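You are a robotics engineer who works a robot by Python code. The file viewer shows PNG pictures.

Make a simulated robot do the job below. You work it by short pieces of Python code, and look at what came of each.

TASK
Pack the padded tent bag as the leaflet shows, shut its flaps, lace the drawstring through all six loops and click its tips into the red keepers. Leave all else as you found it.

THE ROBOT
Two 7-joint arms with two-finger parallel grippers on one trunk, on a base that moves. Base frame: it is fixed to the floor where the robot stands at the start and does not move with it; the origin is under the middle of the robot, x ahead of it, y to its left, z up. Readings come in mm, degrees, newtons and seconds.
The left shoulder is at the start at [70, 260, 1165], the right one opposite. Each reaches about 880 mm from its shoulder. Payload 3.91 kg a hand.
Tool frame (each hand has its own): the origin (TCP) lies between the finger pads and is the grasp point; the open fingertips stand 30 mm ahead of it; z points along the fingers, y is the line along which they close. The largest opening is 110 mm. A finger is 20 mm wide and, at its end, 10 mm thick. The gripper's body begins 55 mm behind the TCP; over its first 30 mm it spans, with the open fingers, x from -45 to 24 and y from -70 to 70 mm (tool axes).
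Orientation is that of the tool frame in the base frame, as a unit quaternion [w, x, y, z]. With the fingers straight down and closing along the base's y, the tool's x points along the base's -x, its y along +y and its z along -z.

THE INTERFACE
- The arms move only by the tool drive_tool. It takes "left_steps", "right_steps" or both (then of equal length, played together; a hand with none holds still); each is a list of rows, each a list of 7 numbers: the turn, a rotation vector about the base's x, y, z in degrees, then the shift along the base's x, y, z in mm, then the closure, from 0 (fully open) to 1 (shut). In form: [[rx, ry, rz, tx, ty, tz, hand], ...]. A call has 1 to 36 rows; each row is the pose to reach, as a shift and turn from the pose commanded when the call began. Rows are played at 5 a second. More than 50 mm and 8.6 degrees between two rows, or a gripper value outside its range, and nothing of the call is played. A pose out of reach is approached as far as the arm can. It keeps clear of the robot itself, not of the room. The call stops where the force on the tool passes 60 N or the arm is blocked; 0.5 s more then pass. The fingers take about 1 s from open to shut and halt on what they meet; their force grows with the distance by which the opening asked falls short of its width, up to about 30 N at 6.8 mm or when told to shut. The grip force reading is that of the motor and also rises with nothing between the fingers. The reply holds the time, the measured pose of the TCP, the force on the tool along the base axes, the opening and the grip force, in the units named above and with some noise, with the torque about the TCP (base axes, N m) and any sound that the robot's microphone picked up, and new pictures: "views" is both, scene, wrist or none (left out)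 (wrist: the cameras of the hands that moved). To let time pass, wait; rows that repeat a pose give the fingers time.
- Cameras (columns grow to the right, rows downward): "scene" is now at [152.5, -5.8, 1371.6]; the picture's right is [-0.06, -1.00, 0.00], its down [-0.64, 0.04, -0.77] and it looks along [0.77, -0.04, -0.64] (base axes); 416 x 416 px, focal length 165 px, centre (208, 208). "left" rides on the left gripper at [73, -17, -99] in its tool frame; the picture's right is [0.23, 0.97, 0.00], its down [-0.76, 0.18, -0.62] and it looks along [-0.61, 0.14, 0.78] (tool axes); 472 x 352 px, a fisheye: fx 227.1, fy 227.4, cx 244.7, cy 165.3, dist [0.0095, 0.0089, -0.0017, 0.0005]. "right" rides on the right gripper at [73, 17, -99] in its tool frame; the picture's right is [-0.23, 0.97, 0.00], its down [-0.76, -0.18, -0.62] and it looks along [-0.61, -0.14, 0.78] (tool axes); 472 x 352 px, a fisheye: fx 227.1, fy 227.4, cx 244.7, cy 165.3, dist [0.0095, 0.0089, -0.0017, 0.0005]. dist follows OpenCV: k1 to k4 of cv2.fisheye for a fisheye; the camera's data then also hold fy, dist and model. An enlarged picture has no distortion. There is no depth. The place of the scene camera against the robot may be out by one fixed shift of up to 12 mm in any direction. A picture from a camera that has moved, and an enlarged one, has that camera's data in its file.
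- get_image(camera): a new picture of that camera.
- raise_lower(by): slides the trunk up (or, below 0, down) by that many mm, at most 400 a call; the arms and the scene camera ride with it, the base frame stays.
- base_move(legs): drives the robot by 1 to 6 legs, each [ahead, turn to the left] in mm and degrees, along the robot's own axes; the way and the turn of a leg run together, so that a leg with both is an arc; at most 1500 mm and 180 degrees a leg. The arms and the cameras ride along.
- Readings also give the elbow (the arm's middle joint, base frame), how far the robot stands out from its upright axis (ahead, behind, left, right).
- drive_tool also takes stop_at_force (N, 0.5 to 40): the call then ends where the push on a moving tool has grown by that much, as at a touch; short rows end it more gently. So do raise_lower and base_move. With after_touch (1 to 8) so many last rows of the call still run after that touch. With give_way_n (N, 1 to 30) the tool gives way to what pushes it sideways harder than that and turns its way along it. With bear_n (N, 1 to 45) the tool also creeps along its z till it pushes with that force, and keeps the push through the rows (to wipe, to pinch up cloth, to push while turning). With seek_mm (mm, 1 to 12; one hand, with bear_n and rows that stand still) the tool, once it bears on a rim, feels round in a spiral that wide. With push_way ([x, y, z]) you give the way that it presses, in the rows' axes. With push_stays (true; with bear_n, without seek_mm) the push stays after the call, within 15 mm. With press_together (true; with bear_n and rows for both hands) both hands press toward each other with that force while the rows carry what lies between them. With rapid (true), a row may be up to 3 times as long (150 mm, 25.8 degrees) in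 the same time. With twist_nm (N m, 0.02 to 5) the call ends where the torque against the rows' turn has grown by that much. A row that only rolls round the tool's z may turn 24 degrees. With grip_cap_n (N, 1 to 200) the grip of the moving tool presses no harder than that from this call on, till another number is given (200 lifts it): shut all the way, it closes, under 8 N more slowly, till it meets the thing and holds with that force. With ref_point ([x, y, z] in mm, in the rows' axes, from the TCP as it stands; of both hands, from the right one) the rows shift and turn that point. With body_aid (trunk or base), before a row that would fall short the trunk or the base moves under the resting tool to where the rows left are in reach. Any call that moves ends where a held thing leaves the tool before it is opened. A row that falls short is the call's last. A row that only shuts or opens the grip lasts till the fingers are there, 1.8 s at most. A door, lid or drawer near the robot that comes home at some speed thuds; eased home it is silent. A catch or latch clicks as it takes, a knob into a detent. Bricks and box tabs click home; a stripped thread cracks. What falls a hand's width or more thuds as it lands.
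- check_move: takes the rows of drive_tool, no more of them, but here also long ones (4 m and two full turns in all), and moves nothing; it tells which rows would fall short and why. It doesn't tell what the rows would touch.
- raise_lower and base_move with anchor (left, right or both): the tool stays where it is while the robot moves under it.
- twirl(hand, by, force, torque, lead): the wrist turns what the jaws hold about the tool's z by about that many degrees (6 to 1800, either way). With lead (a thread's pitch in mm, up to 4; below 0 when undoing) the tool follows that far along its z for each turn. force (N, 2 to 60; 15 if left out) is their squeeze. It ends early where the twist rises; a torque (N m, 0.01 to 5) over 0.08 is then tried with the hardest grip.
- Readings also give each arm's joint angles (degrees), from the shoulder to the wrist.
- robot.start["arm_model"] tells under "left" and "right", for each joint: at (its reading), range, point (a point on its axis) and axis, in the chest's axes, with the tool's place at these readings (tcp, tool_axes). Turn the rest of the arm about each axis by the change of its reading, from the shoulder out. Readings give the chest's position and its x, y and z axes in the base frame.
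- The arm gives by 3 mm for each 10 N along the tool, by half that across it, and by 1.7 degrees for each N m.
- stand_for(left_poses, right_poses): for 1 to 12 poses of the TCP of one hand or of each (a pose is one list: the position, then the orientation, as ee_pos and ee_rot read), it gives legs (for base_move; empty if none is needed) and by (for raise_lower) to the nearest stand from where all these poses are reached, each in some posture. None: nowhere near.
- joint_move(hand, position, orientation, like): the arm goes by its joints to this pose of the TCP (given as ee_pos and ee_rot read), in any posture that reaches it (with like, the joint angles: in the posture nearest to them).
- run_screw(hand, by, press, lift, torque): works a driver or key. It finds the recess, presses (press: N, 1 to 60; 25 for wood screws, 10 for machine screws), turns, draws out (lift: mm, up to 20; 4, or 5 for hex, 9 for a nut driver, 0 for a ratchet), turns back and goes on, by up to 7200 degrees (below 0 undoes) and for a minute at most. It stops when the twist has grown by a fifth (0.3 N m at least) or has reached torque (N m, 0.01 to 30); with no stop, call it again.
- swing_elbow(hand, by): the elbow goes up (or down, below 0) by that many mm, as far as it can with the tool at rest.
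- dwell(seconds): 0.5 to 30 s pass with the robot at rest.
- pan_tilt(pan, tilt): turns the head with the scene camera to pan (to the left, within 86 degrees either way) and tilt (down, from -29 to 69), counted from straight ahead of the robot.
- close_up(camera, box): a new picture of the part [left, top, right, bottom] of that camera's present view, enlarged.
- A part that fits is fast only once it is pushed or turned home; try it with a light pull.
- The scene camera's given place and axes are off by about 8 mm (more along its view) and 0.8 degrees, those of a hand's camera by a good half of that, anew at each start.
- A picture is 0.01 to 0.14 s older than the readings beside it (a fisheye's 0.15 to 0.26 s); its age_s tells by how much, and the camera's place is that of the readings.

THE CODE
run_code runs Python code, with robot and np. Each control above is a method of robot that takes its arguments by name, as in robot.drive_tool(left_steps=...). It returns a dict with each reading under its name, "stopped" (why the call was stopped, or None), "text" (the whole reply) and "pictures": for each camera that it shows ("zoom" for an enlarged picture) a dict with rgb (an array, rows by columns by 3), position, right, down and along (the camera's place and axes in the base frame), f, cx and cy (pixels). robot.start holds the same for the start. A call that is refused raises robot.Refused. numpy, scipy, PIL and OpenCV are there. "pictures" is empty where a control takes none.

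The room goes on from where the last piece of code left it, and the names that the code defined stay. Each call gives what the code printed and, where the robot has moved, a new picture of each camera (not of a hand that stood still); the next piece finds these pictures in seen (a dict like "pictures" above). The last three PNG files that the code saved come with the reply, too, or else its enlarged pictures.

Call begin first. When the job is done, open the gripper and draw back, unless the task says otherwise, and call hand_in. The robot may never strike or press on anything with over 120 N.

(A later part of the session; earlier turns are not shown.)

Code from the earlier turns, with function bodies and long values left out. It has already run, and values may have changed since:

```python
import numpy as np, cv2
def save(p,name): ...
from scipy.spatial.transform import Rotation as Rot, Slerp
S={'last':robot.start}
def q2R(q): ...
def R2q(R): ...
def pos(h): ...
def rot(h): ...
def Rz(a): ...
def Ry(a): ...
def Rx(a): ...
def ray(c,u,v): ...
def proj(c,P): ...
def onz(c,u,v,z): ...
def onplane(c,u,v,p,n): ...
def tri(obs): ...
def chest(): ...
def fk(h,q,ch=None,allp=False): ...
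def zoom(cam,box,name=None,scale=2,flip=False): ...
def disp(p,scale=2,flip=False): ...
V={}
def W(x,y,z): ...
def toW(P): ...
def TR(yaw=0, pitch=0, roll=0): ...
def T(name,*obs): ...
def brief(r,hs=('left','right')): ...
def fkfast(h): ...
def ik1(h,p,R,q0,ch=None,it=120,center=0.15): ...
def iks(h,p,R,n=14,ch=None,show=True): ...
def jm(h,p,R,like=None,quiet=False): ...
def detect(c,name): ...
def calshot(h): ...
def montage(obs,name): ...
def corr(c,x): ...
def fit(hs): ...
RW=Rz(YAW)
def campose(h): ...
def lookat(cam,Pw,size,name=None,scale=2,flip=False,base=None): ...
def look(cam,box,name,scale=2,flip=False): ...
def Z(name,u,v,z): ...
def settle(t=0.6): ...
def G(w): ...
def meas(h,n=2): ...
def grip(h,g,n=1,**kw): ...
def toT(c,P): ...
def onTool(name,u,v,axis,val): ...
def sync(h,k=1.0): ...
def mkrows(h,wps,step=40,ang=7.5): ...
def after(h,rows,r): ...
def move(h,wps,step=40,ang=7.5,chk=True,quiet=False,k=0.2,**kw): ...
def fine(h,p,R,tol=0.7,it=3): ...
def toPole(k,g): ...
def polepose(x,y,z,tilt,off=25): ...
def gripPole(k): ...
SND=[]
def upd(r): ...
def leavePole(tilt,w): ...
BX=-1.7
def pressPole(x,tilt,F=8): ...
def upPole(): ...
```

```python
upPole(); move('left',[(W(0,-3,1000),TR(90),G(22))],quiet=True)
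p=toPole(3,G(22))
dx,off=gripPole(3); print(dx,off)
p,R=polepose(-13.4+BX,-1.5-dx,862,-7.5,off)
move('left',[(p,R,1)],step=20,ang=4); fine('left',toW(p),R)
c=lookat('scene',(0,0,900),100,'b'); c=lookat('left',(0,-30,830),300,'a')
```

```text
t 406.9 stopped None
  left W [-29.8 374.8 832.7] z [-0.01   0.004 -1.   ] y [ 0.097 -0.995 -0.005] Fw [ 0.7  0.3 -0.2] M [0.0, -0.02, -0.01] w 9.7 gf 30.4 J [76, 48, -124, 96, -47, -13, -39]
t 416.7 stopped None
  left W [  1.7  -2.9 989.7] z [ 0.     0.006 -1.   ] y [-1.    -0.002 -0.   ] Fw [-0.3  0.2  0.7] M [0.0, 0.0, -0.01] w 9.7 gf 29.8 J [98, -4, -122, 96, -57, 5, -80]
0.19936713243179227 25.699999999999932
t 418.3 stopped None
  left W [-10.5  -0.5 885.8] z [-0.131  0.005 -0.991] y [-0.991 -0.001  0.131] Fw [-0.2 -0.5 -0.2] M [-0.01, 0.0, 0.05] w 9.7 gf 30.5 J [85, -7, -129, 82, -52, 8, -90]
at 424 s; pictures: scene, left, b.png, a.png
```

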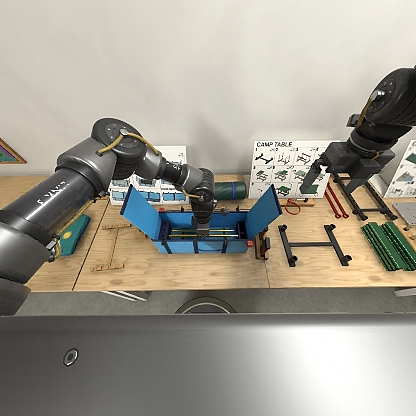

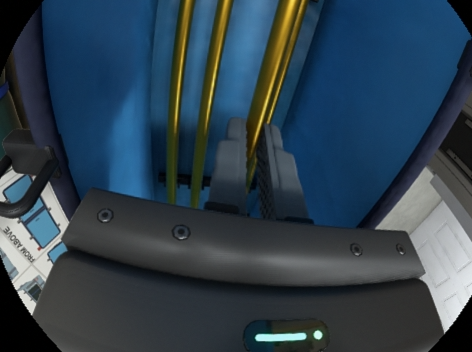

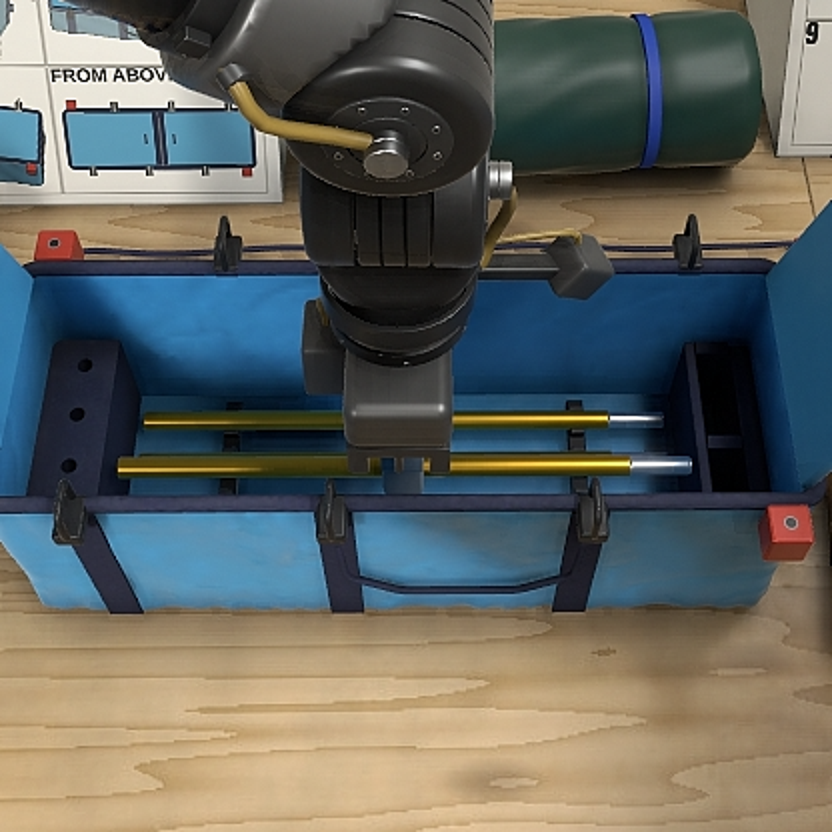

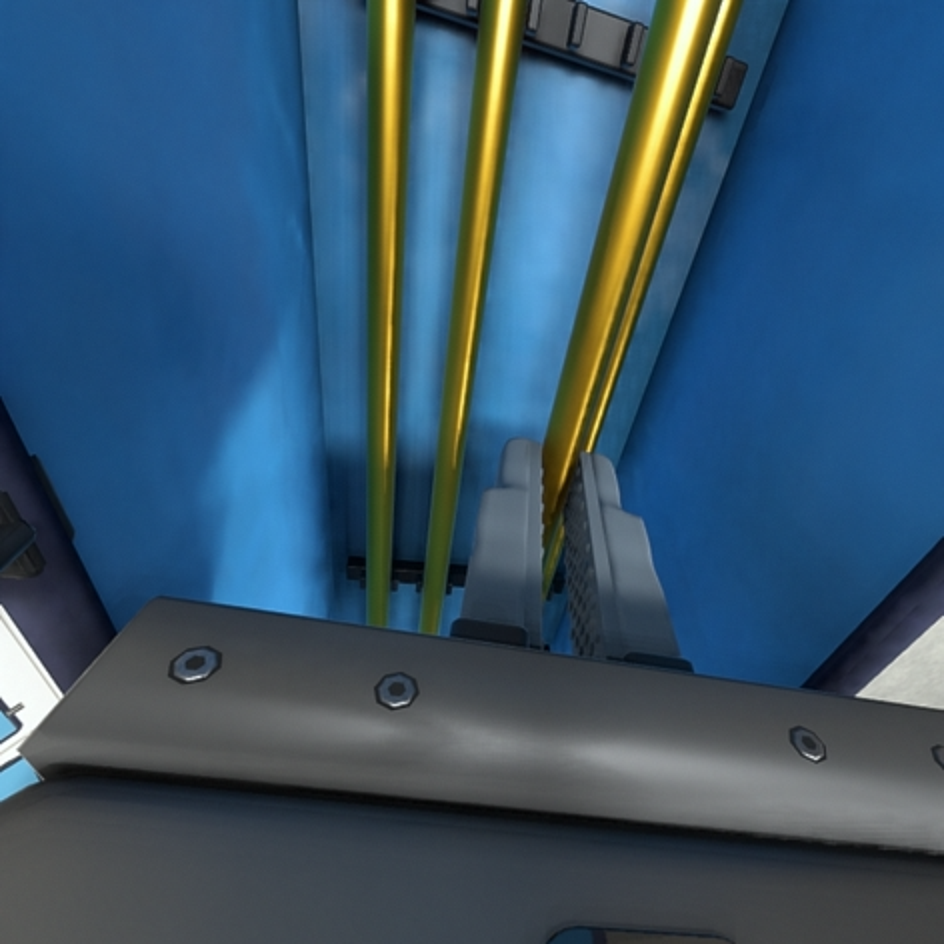

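```python
print([Z('a',u,v,810)[:2] for u,v in [(392,10),(378,610),(502,10),(432,610),(578,25),(635,44)]],Z('a',688,0,862),Z('a',565,440,862))
p,R=polepose(-13.4+BX,-0.5-dx,826,-7.5,off)
r=move('left',[(p,R,1)],step=3,stop_at_force=4); assert not r['stopped']
fine('left',toW(p),R)
p,R=polepose(-13.4+BX,-0.5-dx,804,-7.5,off)
r=move('left',[(p,R,1)],step=1.5,stop_at_force=5)
settle(); brief(S['last'],('left',))
```

```text
[array([ 37.1, -92.2]), array([ 38.7, 118.8]), array([ 11.5, -98.2]), array([ 12.2, 116.7]), array([  -7.4, -100. ]), array([ -22.8, -100.2])] [-17.6 -98.8 862. ] [-17.1 -13.3 862. ]
t 427.0 stopped None
  left W [-14.4  -2.8 853.1] z [-0.13   0.004 -0.992] y [-0.992 -0.001  0.13 ] Fw [-0.3  0.1 -0.8] M [-0.03, -0.01, 0.03] w 9.7 gf 29.6 J [80, -7, -128, 77, -53, 5, -94]
  >> 433.6 heard: snap
t 433.6 stopped stopped in row 13 (left hand): the force on the tool changed by as much as was asked; the commanded pose now lies on the row's line, as far along as the tool got
  left W [-11.9  -0.6 835. ] z [-0.129 -0.004 -0.992] y [-0.992 -0.     0.129] Fw [ 0.  -2.7 -1.1] M [0.1, 0.01, -0.05] w 9.7 gf 30.0 J [78, -7, -129, 74, -52, 5, -96]
  !! heard: snap
t 434.2 stopped None
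  left W [-11.9  -0.4 835. ] z [-0.13  -0.005 -0.991] y [-0.991 -0.     0.13 ] Fw [-1.  -2.3 -2.2] M [-0.02, 0.01, -0.01] w 9.7 gf 29.7 J [78, -7, -129, 74, -52, 5, -96]
at 434 s; pictures: scene, left
```

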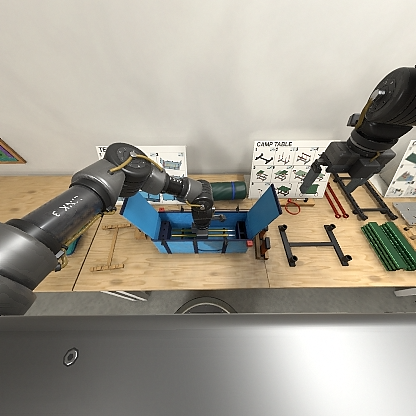

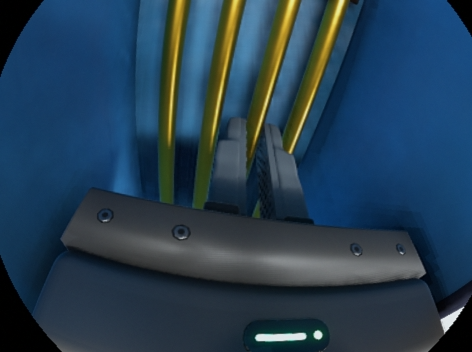

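```python
leavePole(-7.5,16.5)
move('left',[(W(0,60,1030),TR(90),G(60))],quiet=True); settle(1)
c=lookat('left',(0,120,840),180,'a')
print(SND)
```

```text
>> 435.0 heard: pop
t 435.0 stopped None
  left W [-12.3   0.4 835.2] z [-0.129 -0.006 -0.992] y [-0.992 -0.     0.129] Fw [-0.4  1.  -0.3] M [0.01, 0.01, 0.0] w 16.8 gf 0.1 J [78, -7, -129, 74, -52, 5, -96]
  !! heard: pop
t 436.8 stopped None
  left W [-10.8  -1.3 847. ] z [-0.129 -0.006 -0.992] y [-0.992 -0.     0.129] Fw [-0.3 -0.7 -0.2] M [0.01, 0.01, -0.04] w 16.8 gf 0.1 J [77, -6, -125, 75, -55, 3, -97]
t 440.0 stopped None
  left W [-11.9  -0.8 910.3] z [-0.129 -0.006 -0.992] y [-0.992 -0.     0.129] Fw [0.3 0.6 0.3] M [0.02, 0.01, 0.03] w 16.8 gf 0.1 J [84, -3, -120, 84, -60, 4, -92]
[(346.8, 'heard: snap'), (366.5, 'heard: snap'), (380.6, 'heard: snap'), (433.6, 'heard: snap'), (435.0, 'heard: pop')]
at 443 s; pictures: scene, left, a.png
```

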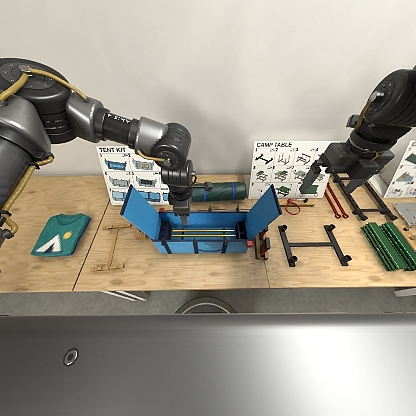

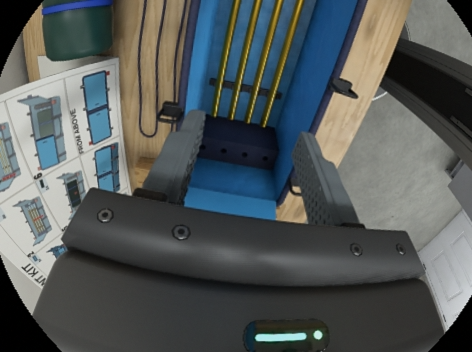

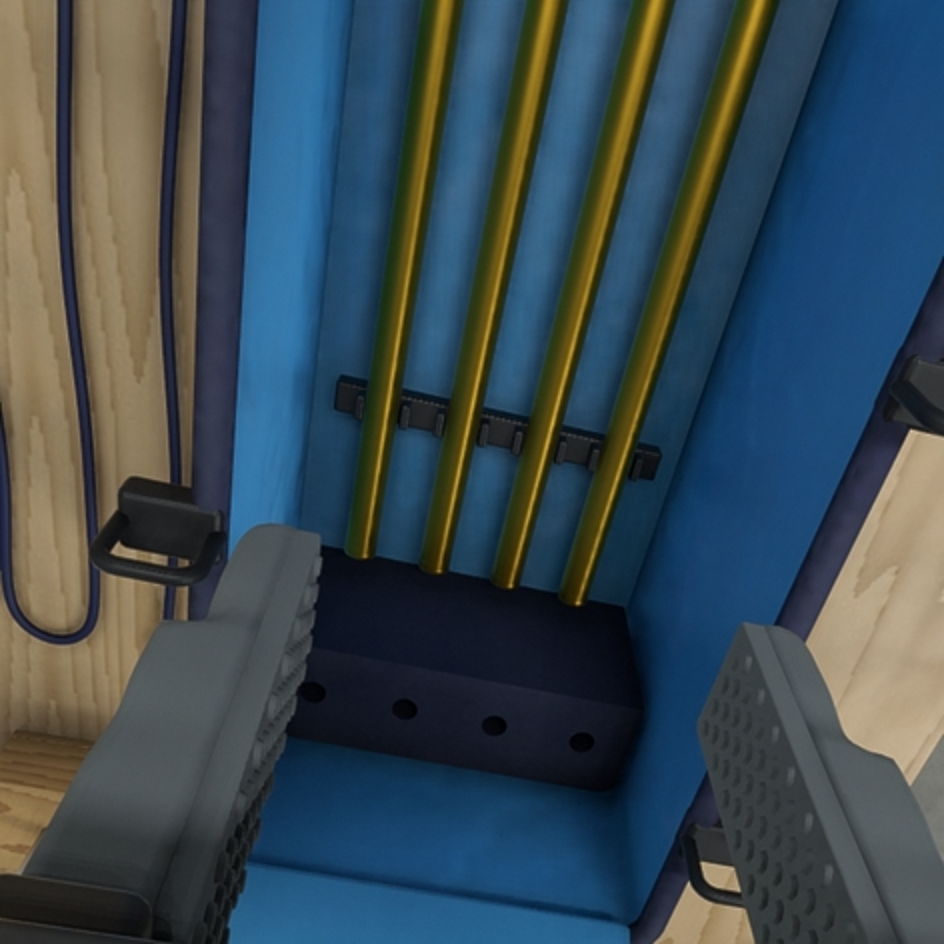

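```python
print([Z('a',u,v,810)[:2] for u,v in [(441,10),(362,545),(545,10),(434,560),(651,10),(507,575),(755,10),(574,592)]])
move('left',[(W(0,0,1000),TR(90),1)],quiet=True)
n0=len(SND)
for x,t in [(13.4,7.5),(-13.4,-7.5),(-40.3,-22.3)]:
    pressPole(x+BX+0.5,t); upPole(); print(x,SND[n0:])
    if len(SND)>n0 and SND[-1][1]=='heard: snap': break
```

```text
[array([37. , -5.6]), array([ 37.9, 146.1]), array([ 10.9, -11.2]), array([ 12.2, 146.4]), array([-15.6, -16.9]), array([-14.4, 146.5]), array([-41.7, -22.5]), array([-39.6, 147.9])]
t 455.3 stopped stopped in row 29 (left hand): the force on the tool changed by as much as was asked; the commanded pose now lies on the row's line, as far along as the tool got
  left W [  8.5  -0.8 845.1] z [ 0.129  0.001 -0.992] y [-0.992 -0.002 -0.129] Fw [0.  0.3 1.5] M [0.01, 0.01, -0.03] w 0.1 gf 23.8 J [79, -6, -126, 83, -54, -14, -90]
t 455.9 stopped None
  left W [  8.5  -0.8 845. ] z [ 0.129  0.001 -0.992] y [-0.992 -0.002 -0.129] Fw [-1.1 -0.5  0.6] M [-0.01, 0.02, -0.01] w 0.1 gf 22.9 J [79, -6, -126, 83, -54, -14, -90]
13.4 []
  >> 473.6 heard: snap
t 473.6 stopped stopped in row 27 (left hand): the force on the tool changed by as much as was asked; the commanded pose now lies on the row's line, as far along as the tool got
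  left W [-11.5   0.5 844. ] z [-0.138  0.001 -0.99 ] y [-0.99  -0.001  0.138] Fw [-0.3  0.   1.8] M [0.0, 0.0, 0.01] w 0.1 gf 23.1 J [78, -6, -124, 75, -57, 4, -97]
  !! heard: snap
t 474.2 stopped None
  left W [-11.8   0.7 844.6] z [-0.137 -0.    -0.991] y [-0.991 -0.     0.137] Fw [-1.  -0.8  0.9] M [-0.02, -0.01, 0.0] w 0.1 gf 23.5 J [78, -6, -124, 75, -57, 4, -97]
-13.4 [(473.6, 'heard: snap')]
at 477 s; pictures: scene, left
```

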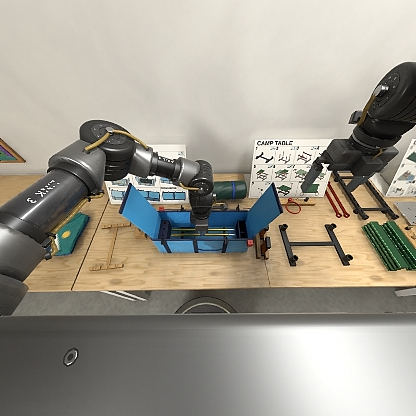

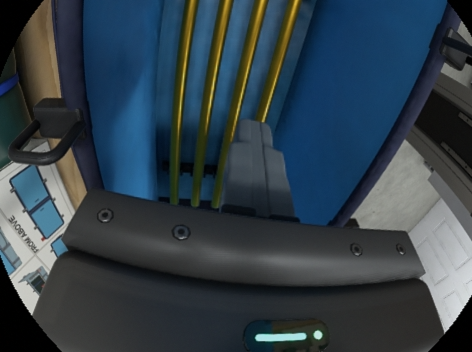

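```python
pressPole(-40.3+BX+0.3,-22.3); upPole()
move('left',[(W(0,0,1000),TR(90),G(60)),(W(0,0,1180),TR(90),None),(W(0,100,1210),TR(110),None),(W(40,380,1200),TR(180),None),(W(90,370,1030),TR(180),None)],quiet=True); settle()
c=lookat('left',(85,295,890),190,'Q1')
move('left',[(W(80,380,1000),TR(270),None)],quiet=True); settle()
c=lookat('left',(85,295,890),190,'Q2')
move('left',[(W(60,370,1010),TR(230,10),None)],quiet=True); settle()
c=lookat('left',(85,295,890),190,'Q3')
```

```text
>> 491.9 heard: pop
t 491.9 stopped stopped in row 28 (left hand): the force on the tool changed by as much as was asked; the commanded pose now lies on the row's line, as far along as the tool got
  left W [-28.7   1.  843. ] z [-0.373 -0.004 -0.928] y [-0.928  0.001  0.373] Fw [-0.9 -0.1 -0.2] M [-0.03, 0.01, -0.04] w 0.1 gf 23.2 J [76, -8, -124, 64, -60, 21, -104]
  !! heard: pop
t 492.5 stopped None
  left W [-28.8   1.  843.1] z [-0.374 -0.004 -0.928] y [-0.928  0.001  0.374] Fw [-0.4  0.4  0. ] M [0.02, 0.0, 0.01] w 0.1 gf 23.3 J [76, -8, -124, 64, -60, 22, -104]
at 508 s; pictures: scene, left, Q1.png, Q2.png, Q3.png
```

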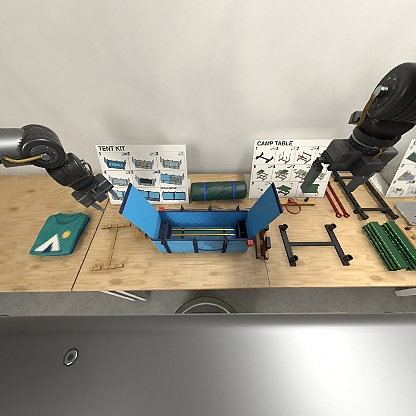

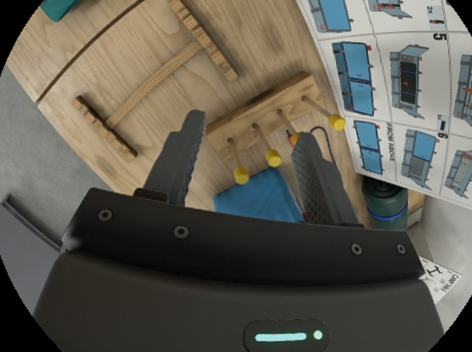

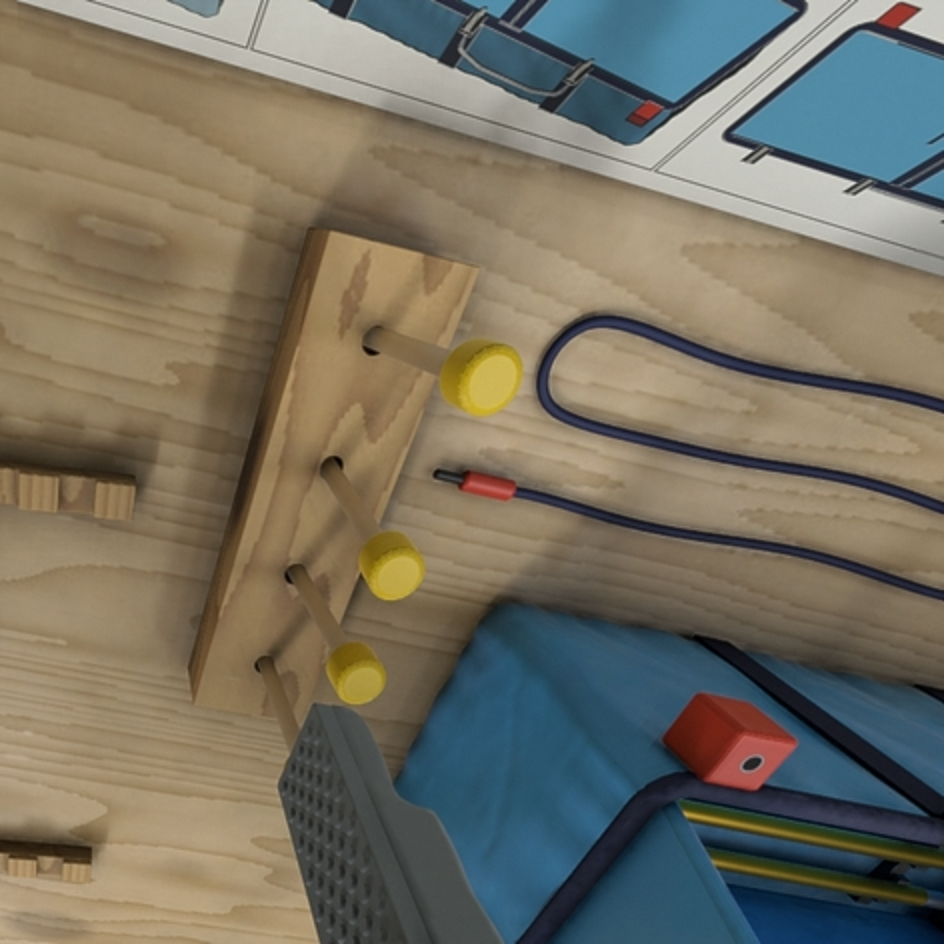

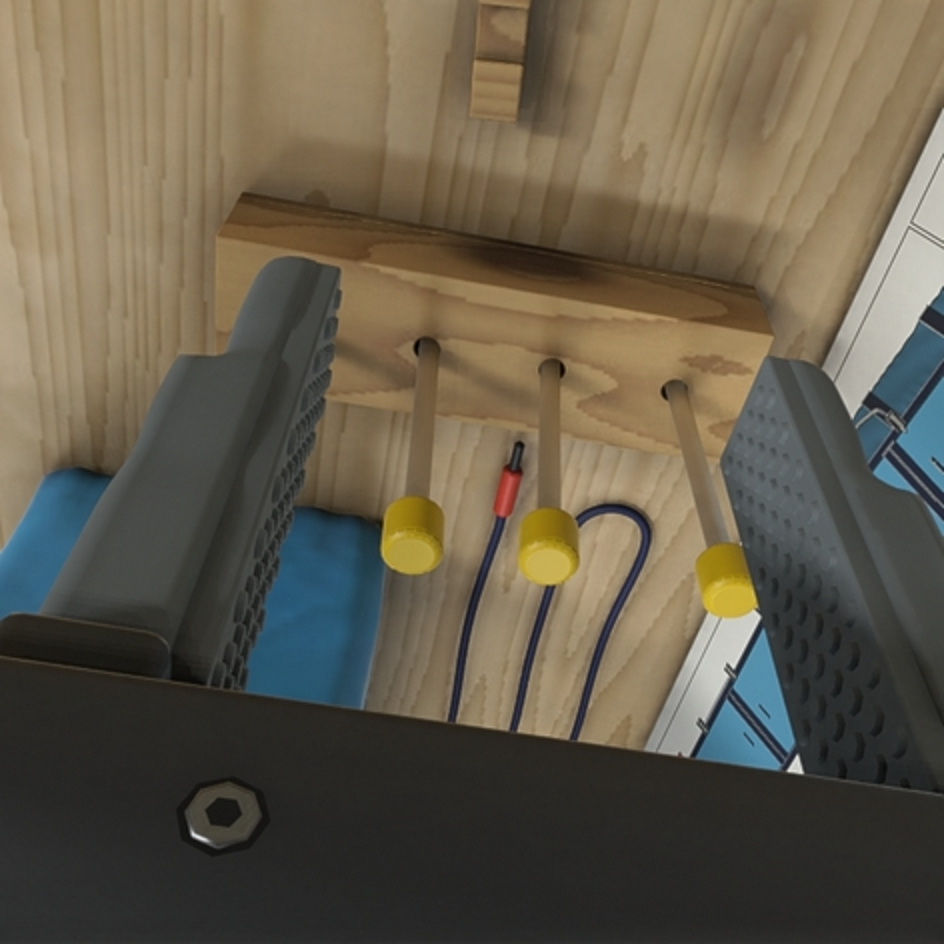

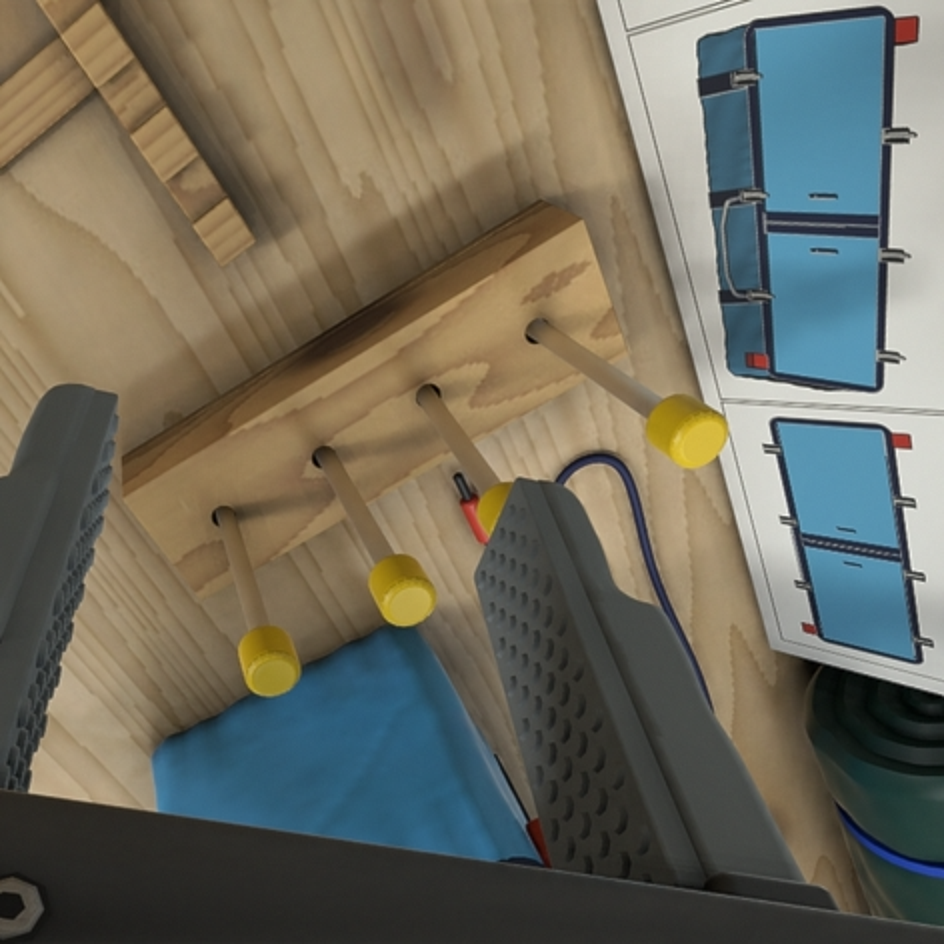

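```python
PT=[T('peg1 top',('Q3',271,676),('P2',775,563),('P3',866,70),('P4',558,637)),
T('peg2 top',('Q1',359,682),('Q2',411,553),('Q3',406,603)),
T('peg3 top',('Q1',393,574),('Q2',549,562)),
T('peg4 top',('Q1',487,380),('Q2',731,594),('Q3',698,441))]
PH=[T('peg1 hole',('Q1',264,665),('Q3',223,517)),T('peg2 hole',('Q1',295,574),('Q2',427,349),('Q3',324,458)),T('peg3 hole',('Q1',332,467),('Q2',552,370),('Q3',428,395)),T('peg4 hole',('Q1',375,340),('Q2',674,391),('Q3',538,331))]
T('tip end',('Q1',436,475),('Q2',519,444),('Q3',459,476))
T('sleeve front',('Q1',463,481),('Q2',513,470),('Q3',467,502))
T('sleeve rear',('Q1',514,491),('Q2',503,515))
T('kR',('Q1',752,763),('D3',8,290))
def pressPole(x,tilt,F=4.5):
    p,R=polepose(x,0,880,tilt,30); move('left',[(p,R,1)],step=20,ang=4,quiet=True)
    p,R=polepose(x,0,852,tilt,30); r=move('left',[(p,R,1)],step=4,stop_at_force=4,quiet=True); assert not r['stopped']
    fine('left',toW(p),R)
    p,R=polepose(x,0,823,tilt,30); r=move('left',[(p,R,1)],step=2,stop_at_force=4,quiet=True); assert not r['stopped']
    p,R=polepose(x,0,809,tilt,30); r=move('left',[(p,R,1)],step=0.5,stop_at_force=F)
move('left',[(W(40,380,1200),TR(180),1),(W(0,100,1210),TR(110),None),(W(0,0,1180),TR(90),None),(W(0,0,1000),TR(90),1)],quiet=True)
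pressPole(-40.3+BX+0.3,-22.3); upPole()
```

```text
peg1 top W [ 27.9 293.3 918. ] [1.4, 1.7, 0.8, 1.0]
peg2 top W [ 68.7 296.4 923.7] [1.0, 0.8, 0.3]
peg3 top W [100.9 300.3 923.4] [0.8, 0.8]
peg4 top W [147.8 297.1 921.7] [1.1, 0.9, 0.9]
peg1 hole W [ 27.  297.4 832. ] [0.4, 0.4]
peg2 hole W [ 65.7 297.1 830.4] [0.8, 0.9, 0.5]
peg3 hole W [105.3 297.2 828.9] [0.7, 1.1, 0.5]
peg4 hole W [145.  297.8 829.2] [0.9, 1.2, 0.6]
tip end W [105.6 246.5 799.1] [0.3, 1.2, 1.2]
sleeve front W [105.2 234.1 798.4] [0.8, 0.6, 0.5]
sleeve rear W [105.7 211.8 797.6] [0.7, 0.7]
kR W [ 75.9 179.  937.7] [1.9, 1.9]
  >> 529.2 heard: snap
t 529.2 stopped stopped in row 22 (left hand): the force on the tool changed by as much as was asked; the commanded pose now lies on the row's line, as far along as the tool got
  left W [-29.6  -0.2 844.5] z [-0.375  0.004 -0.927] y [-0.927 -0.002  0.375] Fw [0.3 0.2 0.4] M [-0.01, 0.0, -0.01] w 0.0 gf 23.2 J [76, -9, -126, 63, -59, 23, -104]
  !! heard: snap
at 532 s; pictures: scene, left
```

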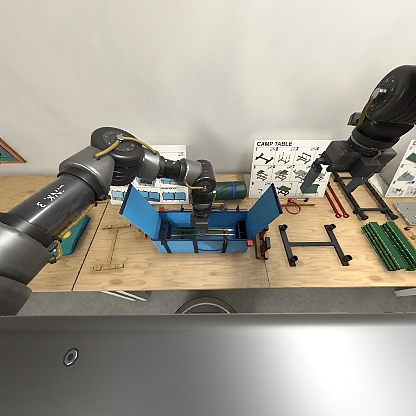

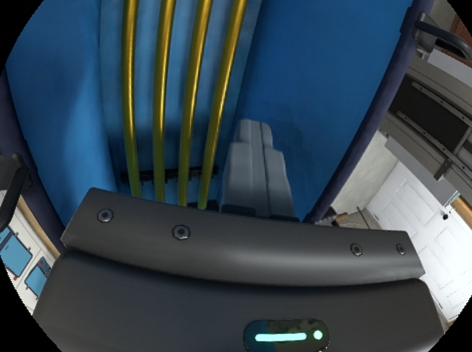

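```python
RPICK=TR(270,0,-15); RPUT=TR(90,0,15)
PEG=[(25.3,294.5,915),(65.3,296.4,915),(105.0,299.5,915),(145.0,297.1,915)]
def tp(P,R,off): return W(*P)-R.apply([0,0,off])
def toPeg(k):
    g=G(36); P=np.array(PEG[k])
    move('left',[(W(0,50,1050),TR(90),g),(W(0,60,1200),TR(110),g),(W(10,370,1210),TR(220),g),(W(P[0],370,1050),RPICK,g),(tp(P+[0,10,50],RPICK,18),RPICK,g)],quiet=True)
    p=tp(P+[0,0,28],RPICK,18); move('left',[(p,RPICK,g)],step=10,quiet=True); fine('left',toW(p),RPICK)
toPeg(0); brief(S['last'],('left',))
c=lookat('left',PEG[0],150,'a'); c=lookat('scene',(30,280,1000),130,'b')
```

```text
t 542.8 stopped None
  left W [ 24.8 299.4 960.5] z [ 0.002 -0.263 -0.965] y [ 1.    -0.003  0.003] Fw [-0.4  0.9  0. ] M [-0.02, 0.02, -0.01] w 35.7 gf 0.1 J [93, 48, -122, 104, -48, 4, 53]
at 543 s; pictures: scene, left, a.png, b.png
```

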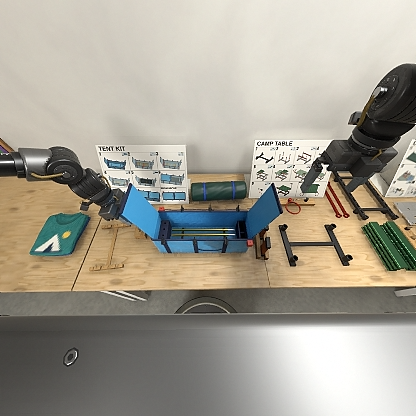

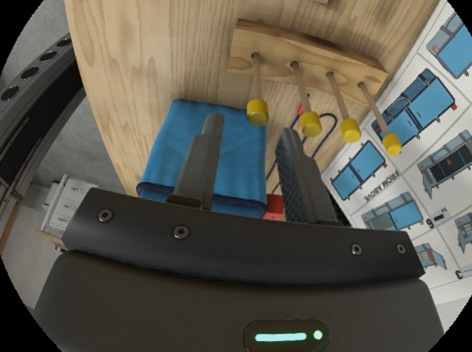

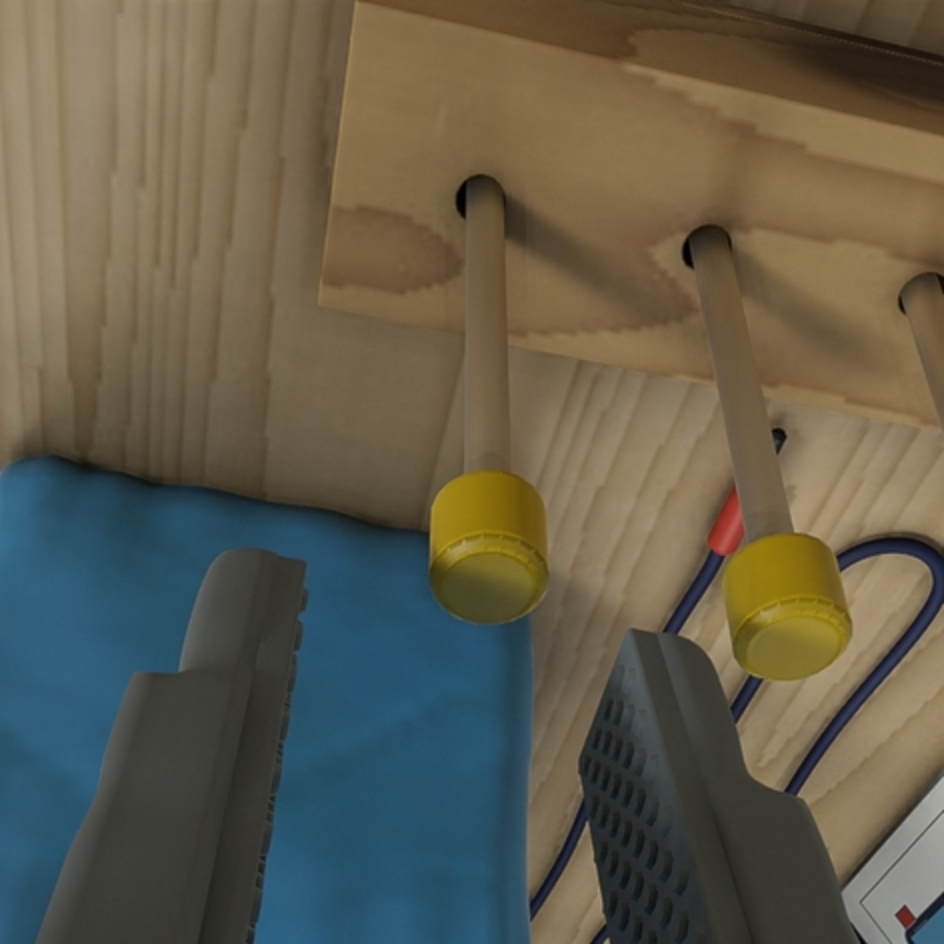

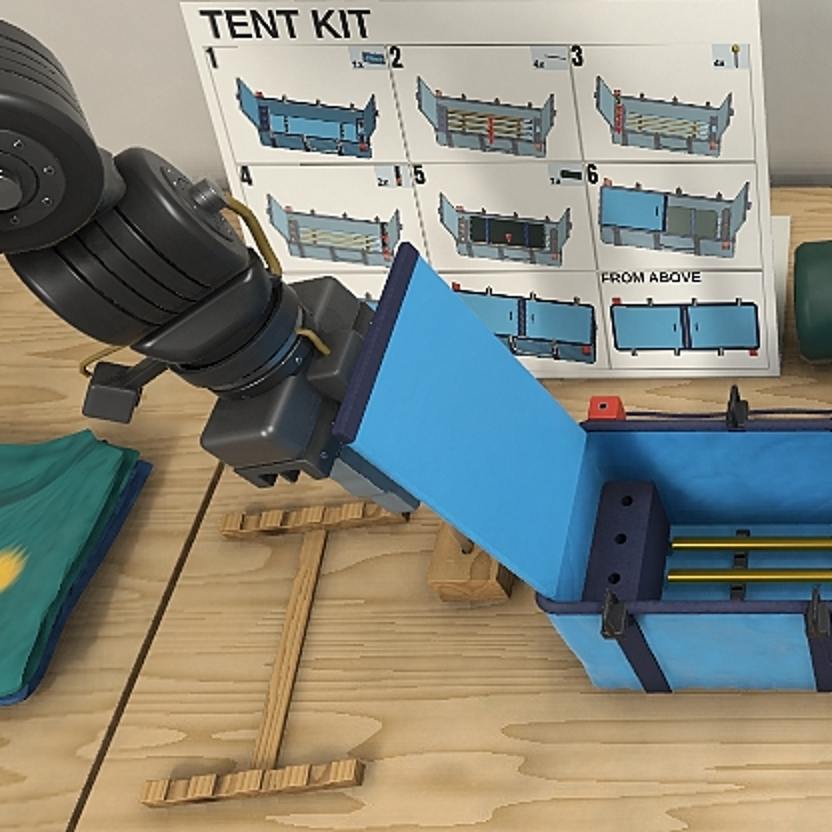

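```python
print(Z('a',489,584,922),Z('a',482,198,829),Z('a',791,646,922),Z('a',708,249,829), Z('a',430,560,918),Z('a',549,570,918))
def gripPeg(k):
    P=np.array(PEG[k]); p=tp(P,RPICK,18)
    r=move('left',[(p,RPICK,None)],step=4,stop_at_force=4,quiet=True); assert not r['stopped']
    fine('left',toW(p),RPICK,tol=1.0)
    grip('left',1,2); assert 12<S['last']['left_width']<20
    sync('left'); r=move('left',[(pos('left')+[0,0,50],None,1)],step=4,stop_at_force=8); assert not r['stopped']
    move('left',[(pos('left')+RW.apply([0,70,50]),None,1)],step=20,quiet=True); settle()
gripPeg(0)
c=look('left',[190,0,350,160],'a'); c=lookat('scene',toW(pos('left'))+[0,0,-50],60,'b')
```

```text
[ 28.9 292.6 922. ] [ 25.6 294.4 829. ] [ 68.9 291.9 922. ] [ 65.4 294.6 829. ] [ 21.6 291.2 918. ] [ 36.5 293.2 918. ]
t 551.0 stopped None
  left W [ 26.2 298.3 933.2] z [-0.008 -0.264 -0.965] y [ 1.    -0.007 -0.007] Fw [ 0.5 -0.7 -0.6] M [0.0, 0.0, -0.01] w 13.6 gf 30.2 J [89, 47, -122, 100, -46, 3, 51]
t 554.2 stopped None
  left W [ 25.4 299.4 982.2] z [-0.008 -0.264 -0.965] y [ 1.    -0.007 -0.007] Fw [-0.8  0.3  0. ] M [0.0, -0.02, -0.01] w 13.6 gf 29.6 J [96, 48, -123, 105, -49, 6, 55]
at 556 s; pictures: scene, left, a.png, b.png
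```

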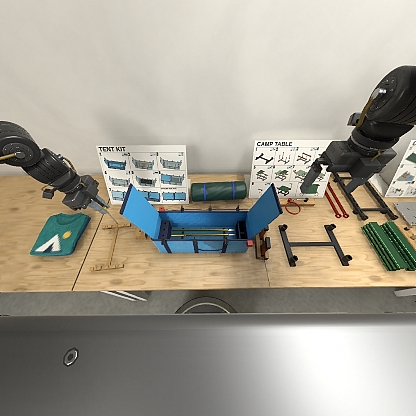

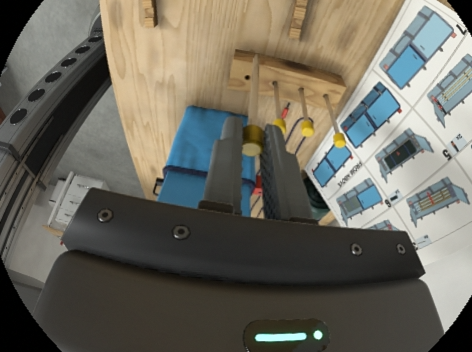

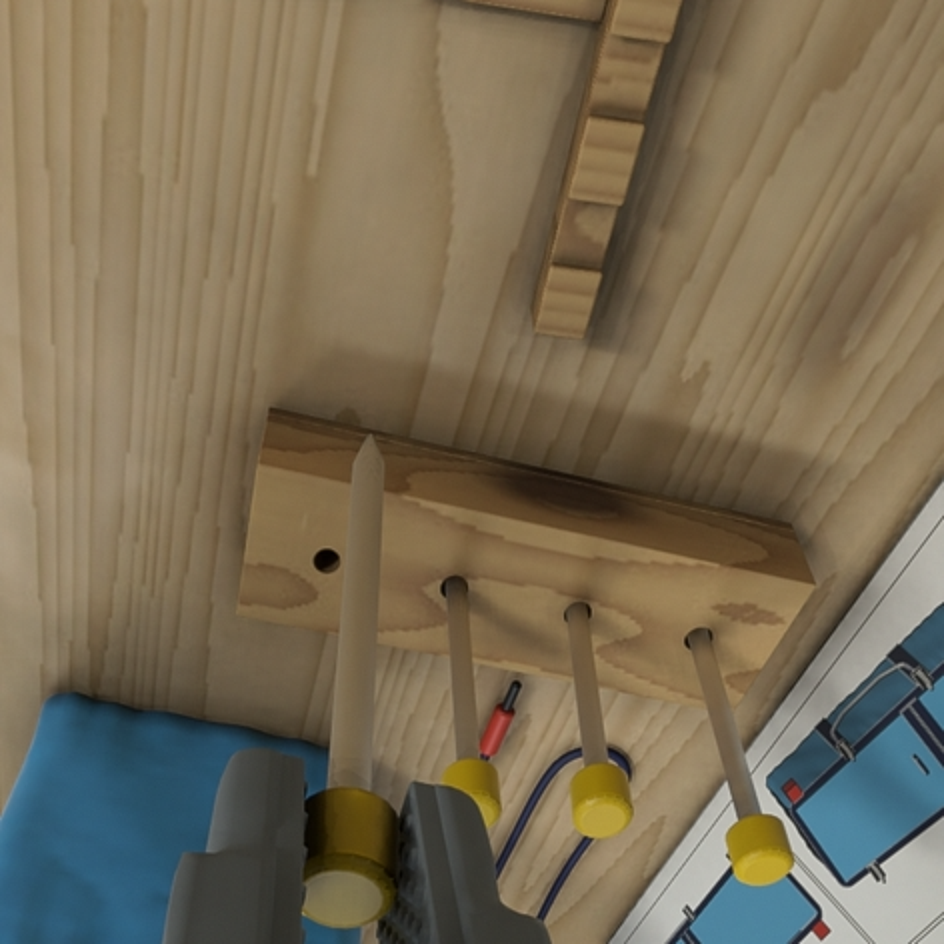

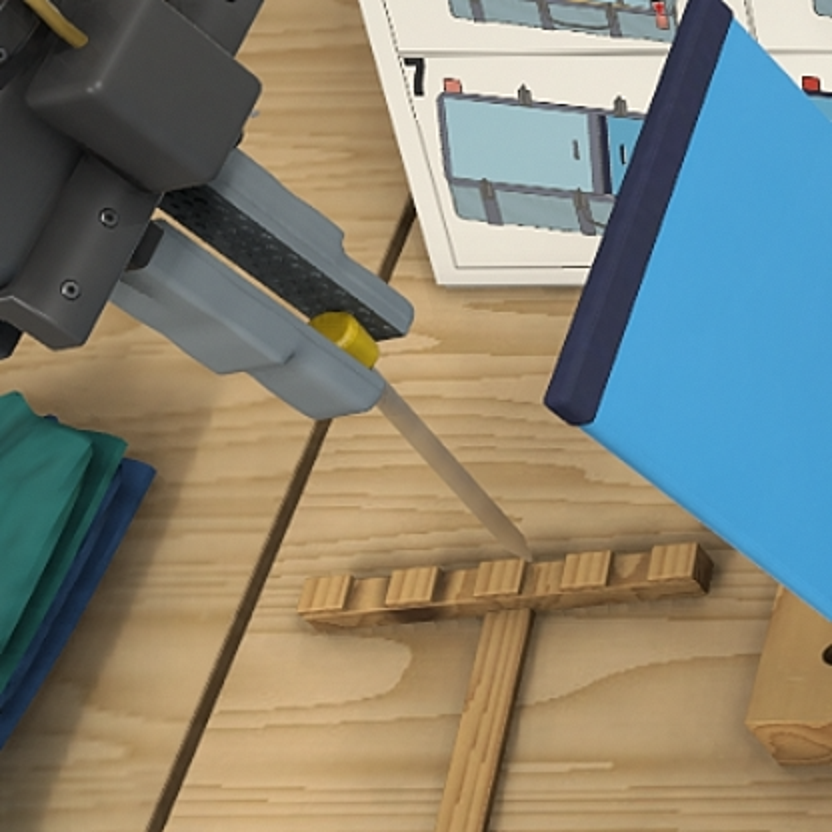

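```python
ca=V['a'];cb=V['b']
def rayT(c,u,v):
    o,d=ray(c,u,v); return toT(c,o),c['tR'].inv().apply(d)
oh,dh=rayT(ca,348,898); ot,dt=rayT(ca,371,434)
hd=oh+dh*(11.8-oh[2])/dh[2]; print('head top',hd)
for L in (115,120,125,130):
    s=np.roots([1,2*dt@(ot-hd),(ot-hd)@(ot-hd)-L*L]).max(); tip=ot+dt*s; print(L,tip,np.degrees(np.arctan2(tip[0]-hd[0],tip[2]-hd[2])),proj(cb,ca['tp']+ca['tR'].apply(tip))-proj(cb,ca['tp']+ca['tR'].apply(hd)))
print('seen',531-332,560-326)
```

```text
head top [-1.9582473  -0.45682017 11.8       ]
115 [ 33.99871062  -1.37075021 121.03031589] 18.220758303136783 [166.2190917  215.48079307]
120 [ 33.08610568  -0.8851377  126.5680699 ] 16.98001566806748 [181.49779318 222.32134525]
125 [ 32.18318166  -0.40467656 132.04707942] 15.850692003875103 [196.42751021 229.00565075]
130 [ 31.28856901   0.07136195 137.47565488] 14.817844119814284 [211.03981113 235.54784329]
seen 199 234
at 556 s; pictures: none, as the robot has not moved
```

```python
PL=126.5
def pegInHand(c,hp,tpx):
    oh,dh=rayT(c,*hp); ot,dt=rayT(c,*tpx); hd=oh+dh*(11.8-oh[2])/dh[2]
    s=np.roots([1,2*dt@(ot-hd),(ot-hd)@(ot-hd)-PL*PL]).max(); tip=ot+dt*s
    a=(tip-hd)/PL
    # tool orientation that makes the peg upright
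    w=RPUT.apply(a); rv=np.cross(w,[0,0,-1.]); R=Rot.from_rotvec(rv/max(np.linalg.norm(rv),1e-9)*np.arcsin(np.linalg.norm(rv)))*RPUT
    print('head',hd,'tip',tip,'corr deg',np.degrees(np.linalg.norm(rv))); return tip,R
tipT,RP=pegInHand(ca,(348,898),(371,434))
def tipPose(P): return W(*P)-RP.apply(tipT)
def carryPeg(x):
    move('left',[(W(10,380,1290),TR(230,0,-10),1),(W(0,200,1300),TR(140),1),(W(0,90,1290),RP,1),(tipPose((x,120,930)),RP,1),(tipPose((x,173.5,885)),RP,1)],step=35,quiet=True)
    fine('left',toW(tipPose((x,173.5,874))),RP); brief(S['last'],('left',))
carryPeg(45+BX)
c=lookat('left',(20,173,864),130,'a'); c=lookat('scene',(20,173,900),60,'b')
```

```text
head [-1.9582473  -0.45682017 11.8       ] tip [ 31.91398018  -0.2614299  133.68061383] corr deg 0.5386241635599694
t 570.8 stopped None
  left W [  43.8  169.  1012. ] z [-0.     0.263 -0.965] y [-1.    -0.004 -0.001] Fw [-0.4 -0.2 -0.3] M [0.01, 0.01, -0.02] w 13.6 gf 29.7 J [104, 8, -130, 100, -66, 7, -92]
at 571 s; pictures: scene, left, a.png, b.png
```

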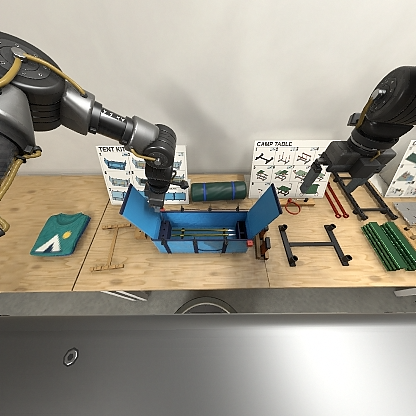

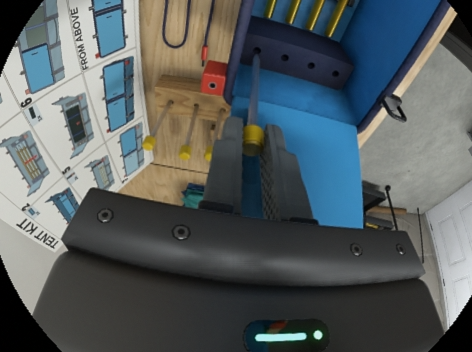

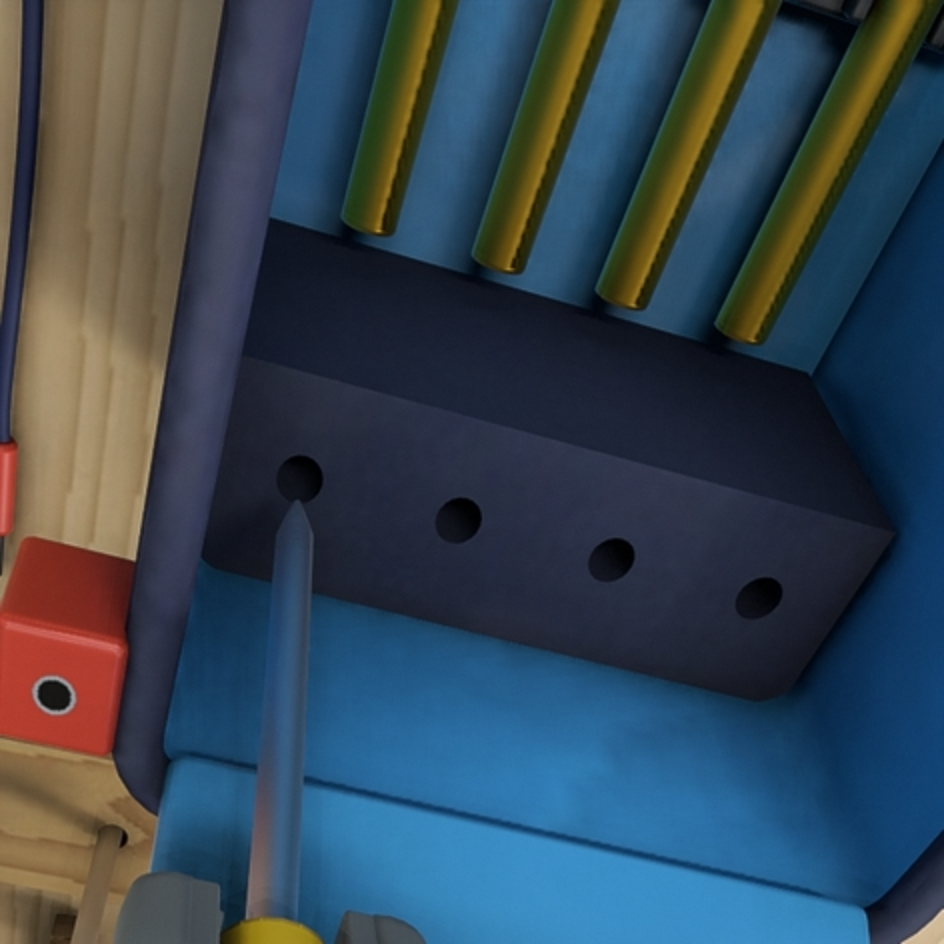

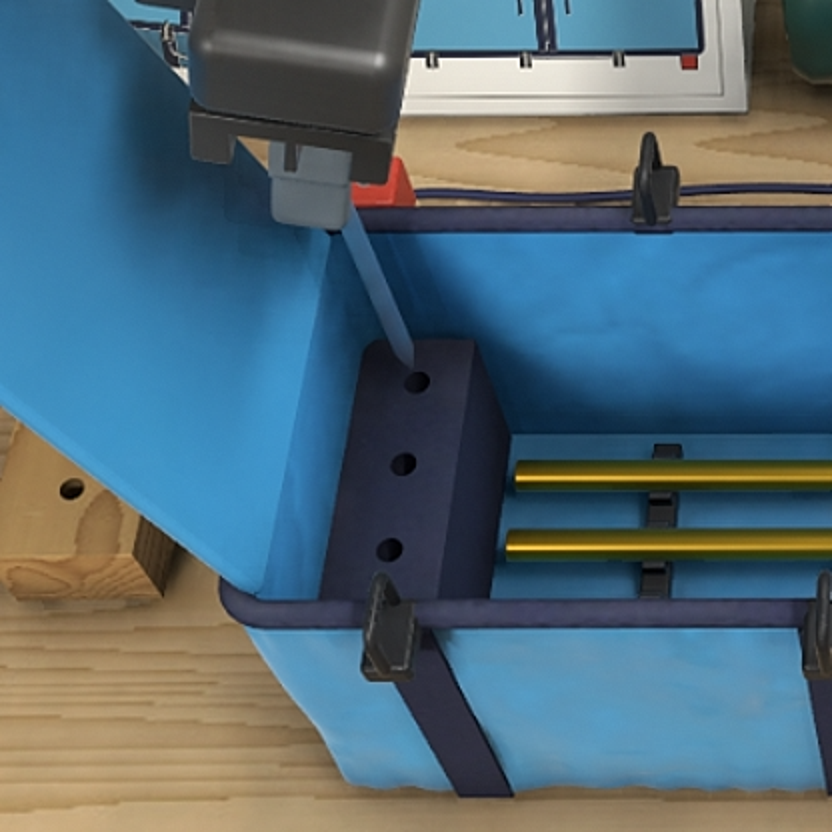

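```python
print([Z('a',u,v,864) for u,v in [(299,479),(459,520),(611,559),(759,597)]], Z('a',54,695,937.5))
def insertPeg(x,y):
    r=move('left',[(tipPose((x,y,852)),RP,1)],step=1.5,stop_at_force=4)
    if r['stopped']: return r
    r=move('left',[(tipPose((x,y,827)),RP,1)],step=3,stop_at_force=5); return r
h=Z('a',299,479,864); t=toW(V['a']['tp']+V['a']['tR'].apply(tipT)); print(h,t)
r=insertPeg(h[0],h[1]); settle()
c=lookat('scene',(20,173,900),60,'b')
```

```text
[array([ 43.2, 175.5, 864. ]), array([ 12.5, 175.7, 864. ]), array([-17.7, 175.8, 864. ]), array([-48.3, 176. , 864. ])] [ 76.7 180.4 937.5]
[ 43.2 175.5 864. ] [ 44.13272858 173.37792882 874.58132916]
t 574.1 stopped None
  left W [ 43.  169.8 990.6] z [-0.     0.263 -0.965] y [-1.    -0.004 -0.001] Fw [-0.3 -0.9 -0.1] M [-0.15, -0.03, 0.0] w 13.6 gf 30.2 J [101, 7, -131, 98, -64, 5, -92]
t 576.3 stopped None
  left W [ 43.7 169.5 964.8] z [ 0.002  0.269 -0.963] y [-1.    -0.004 -0.003] Fw [ 0.4 -0.4  0.4] M [-0.04, -0.02, 0.01] w 13.6 gf 30.1 J [96, 7, -130, 95, -66, 2, -94]
at 577 s; pictures: scene, left, b.png
```

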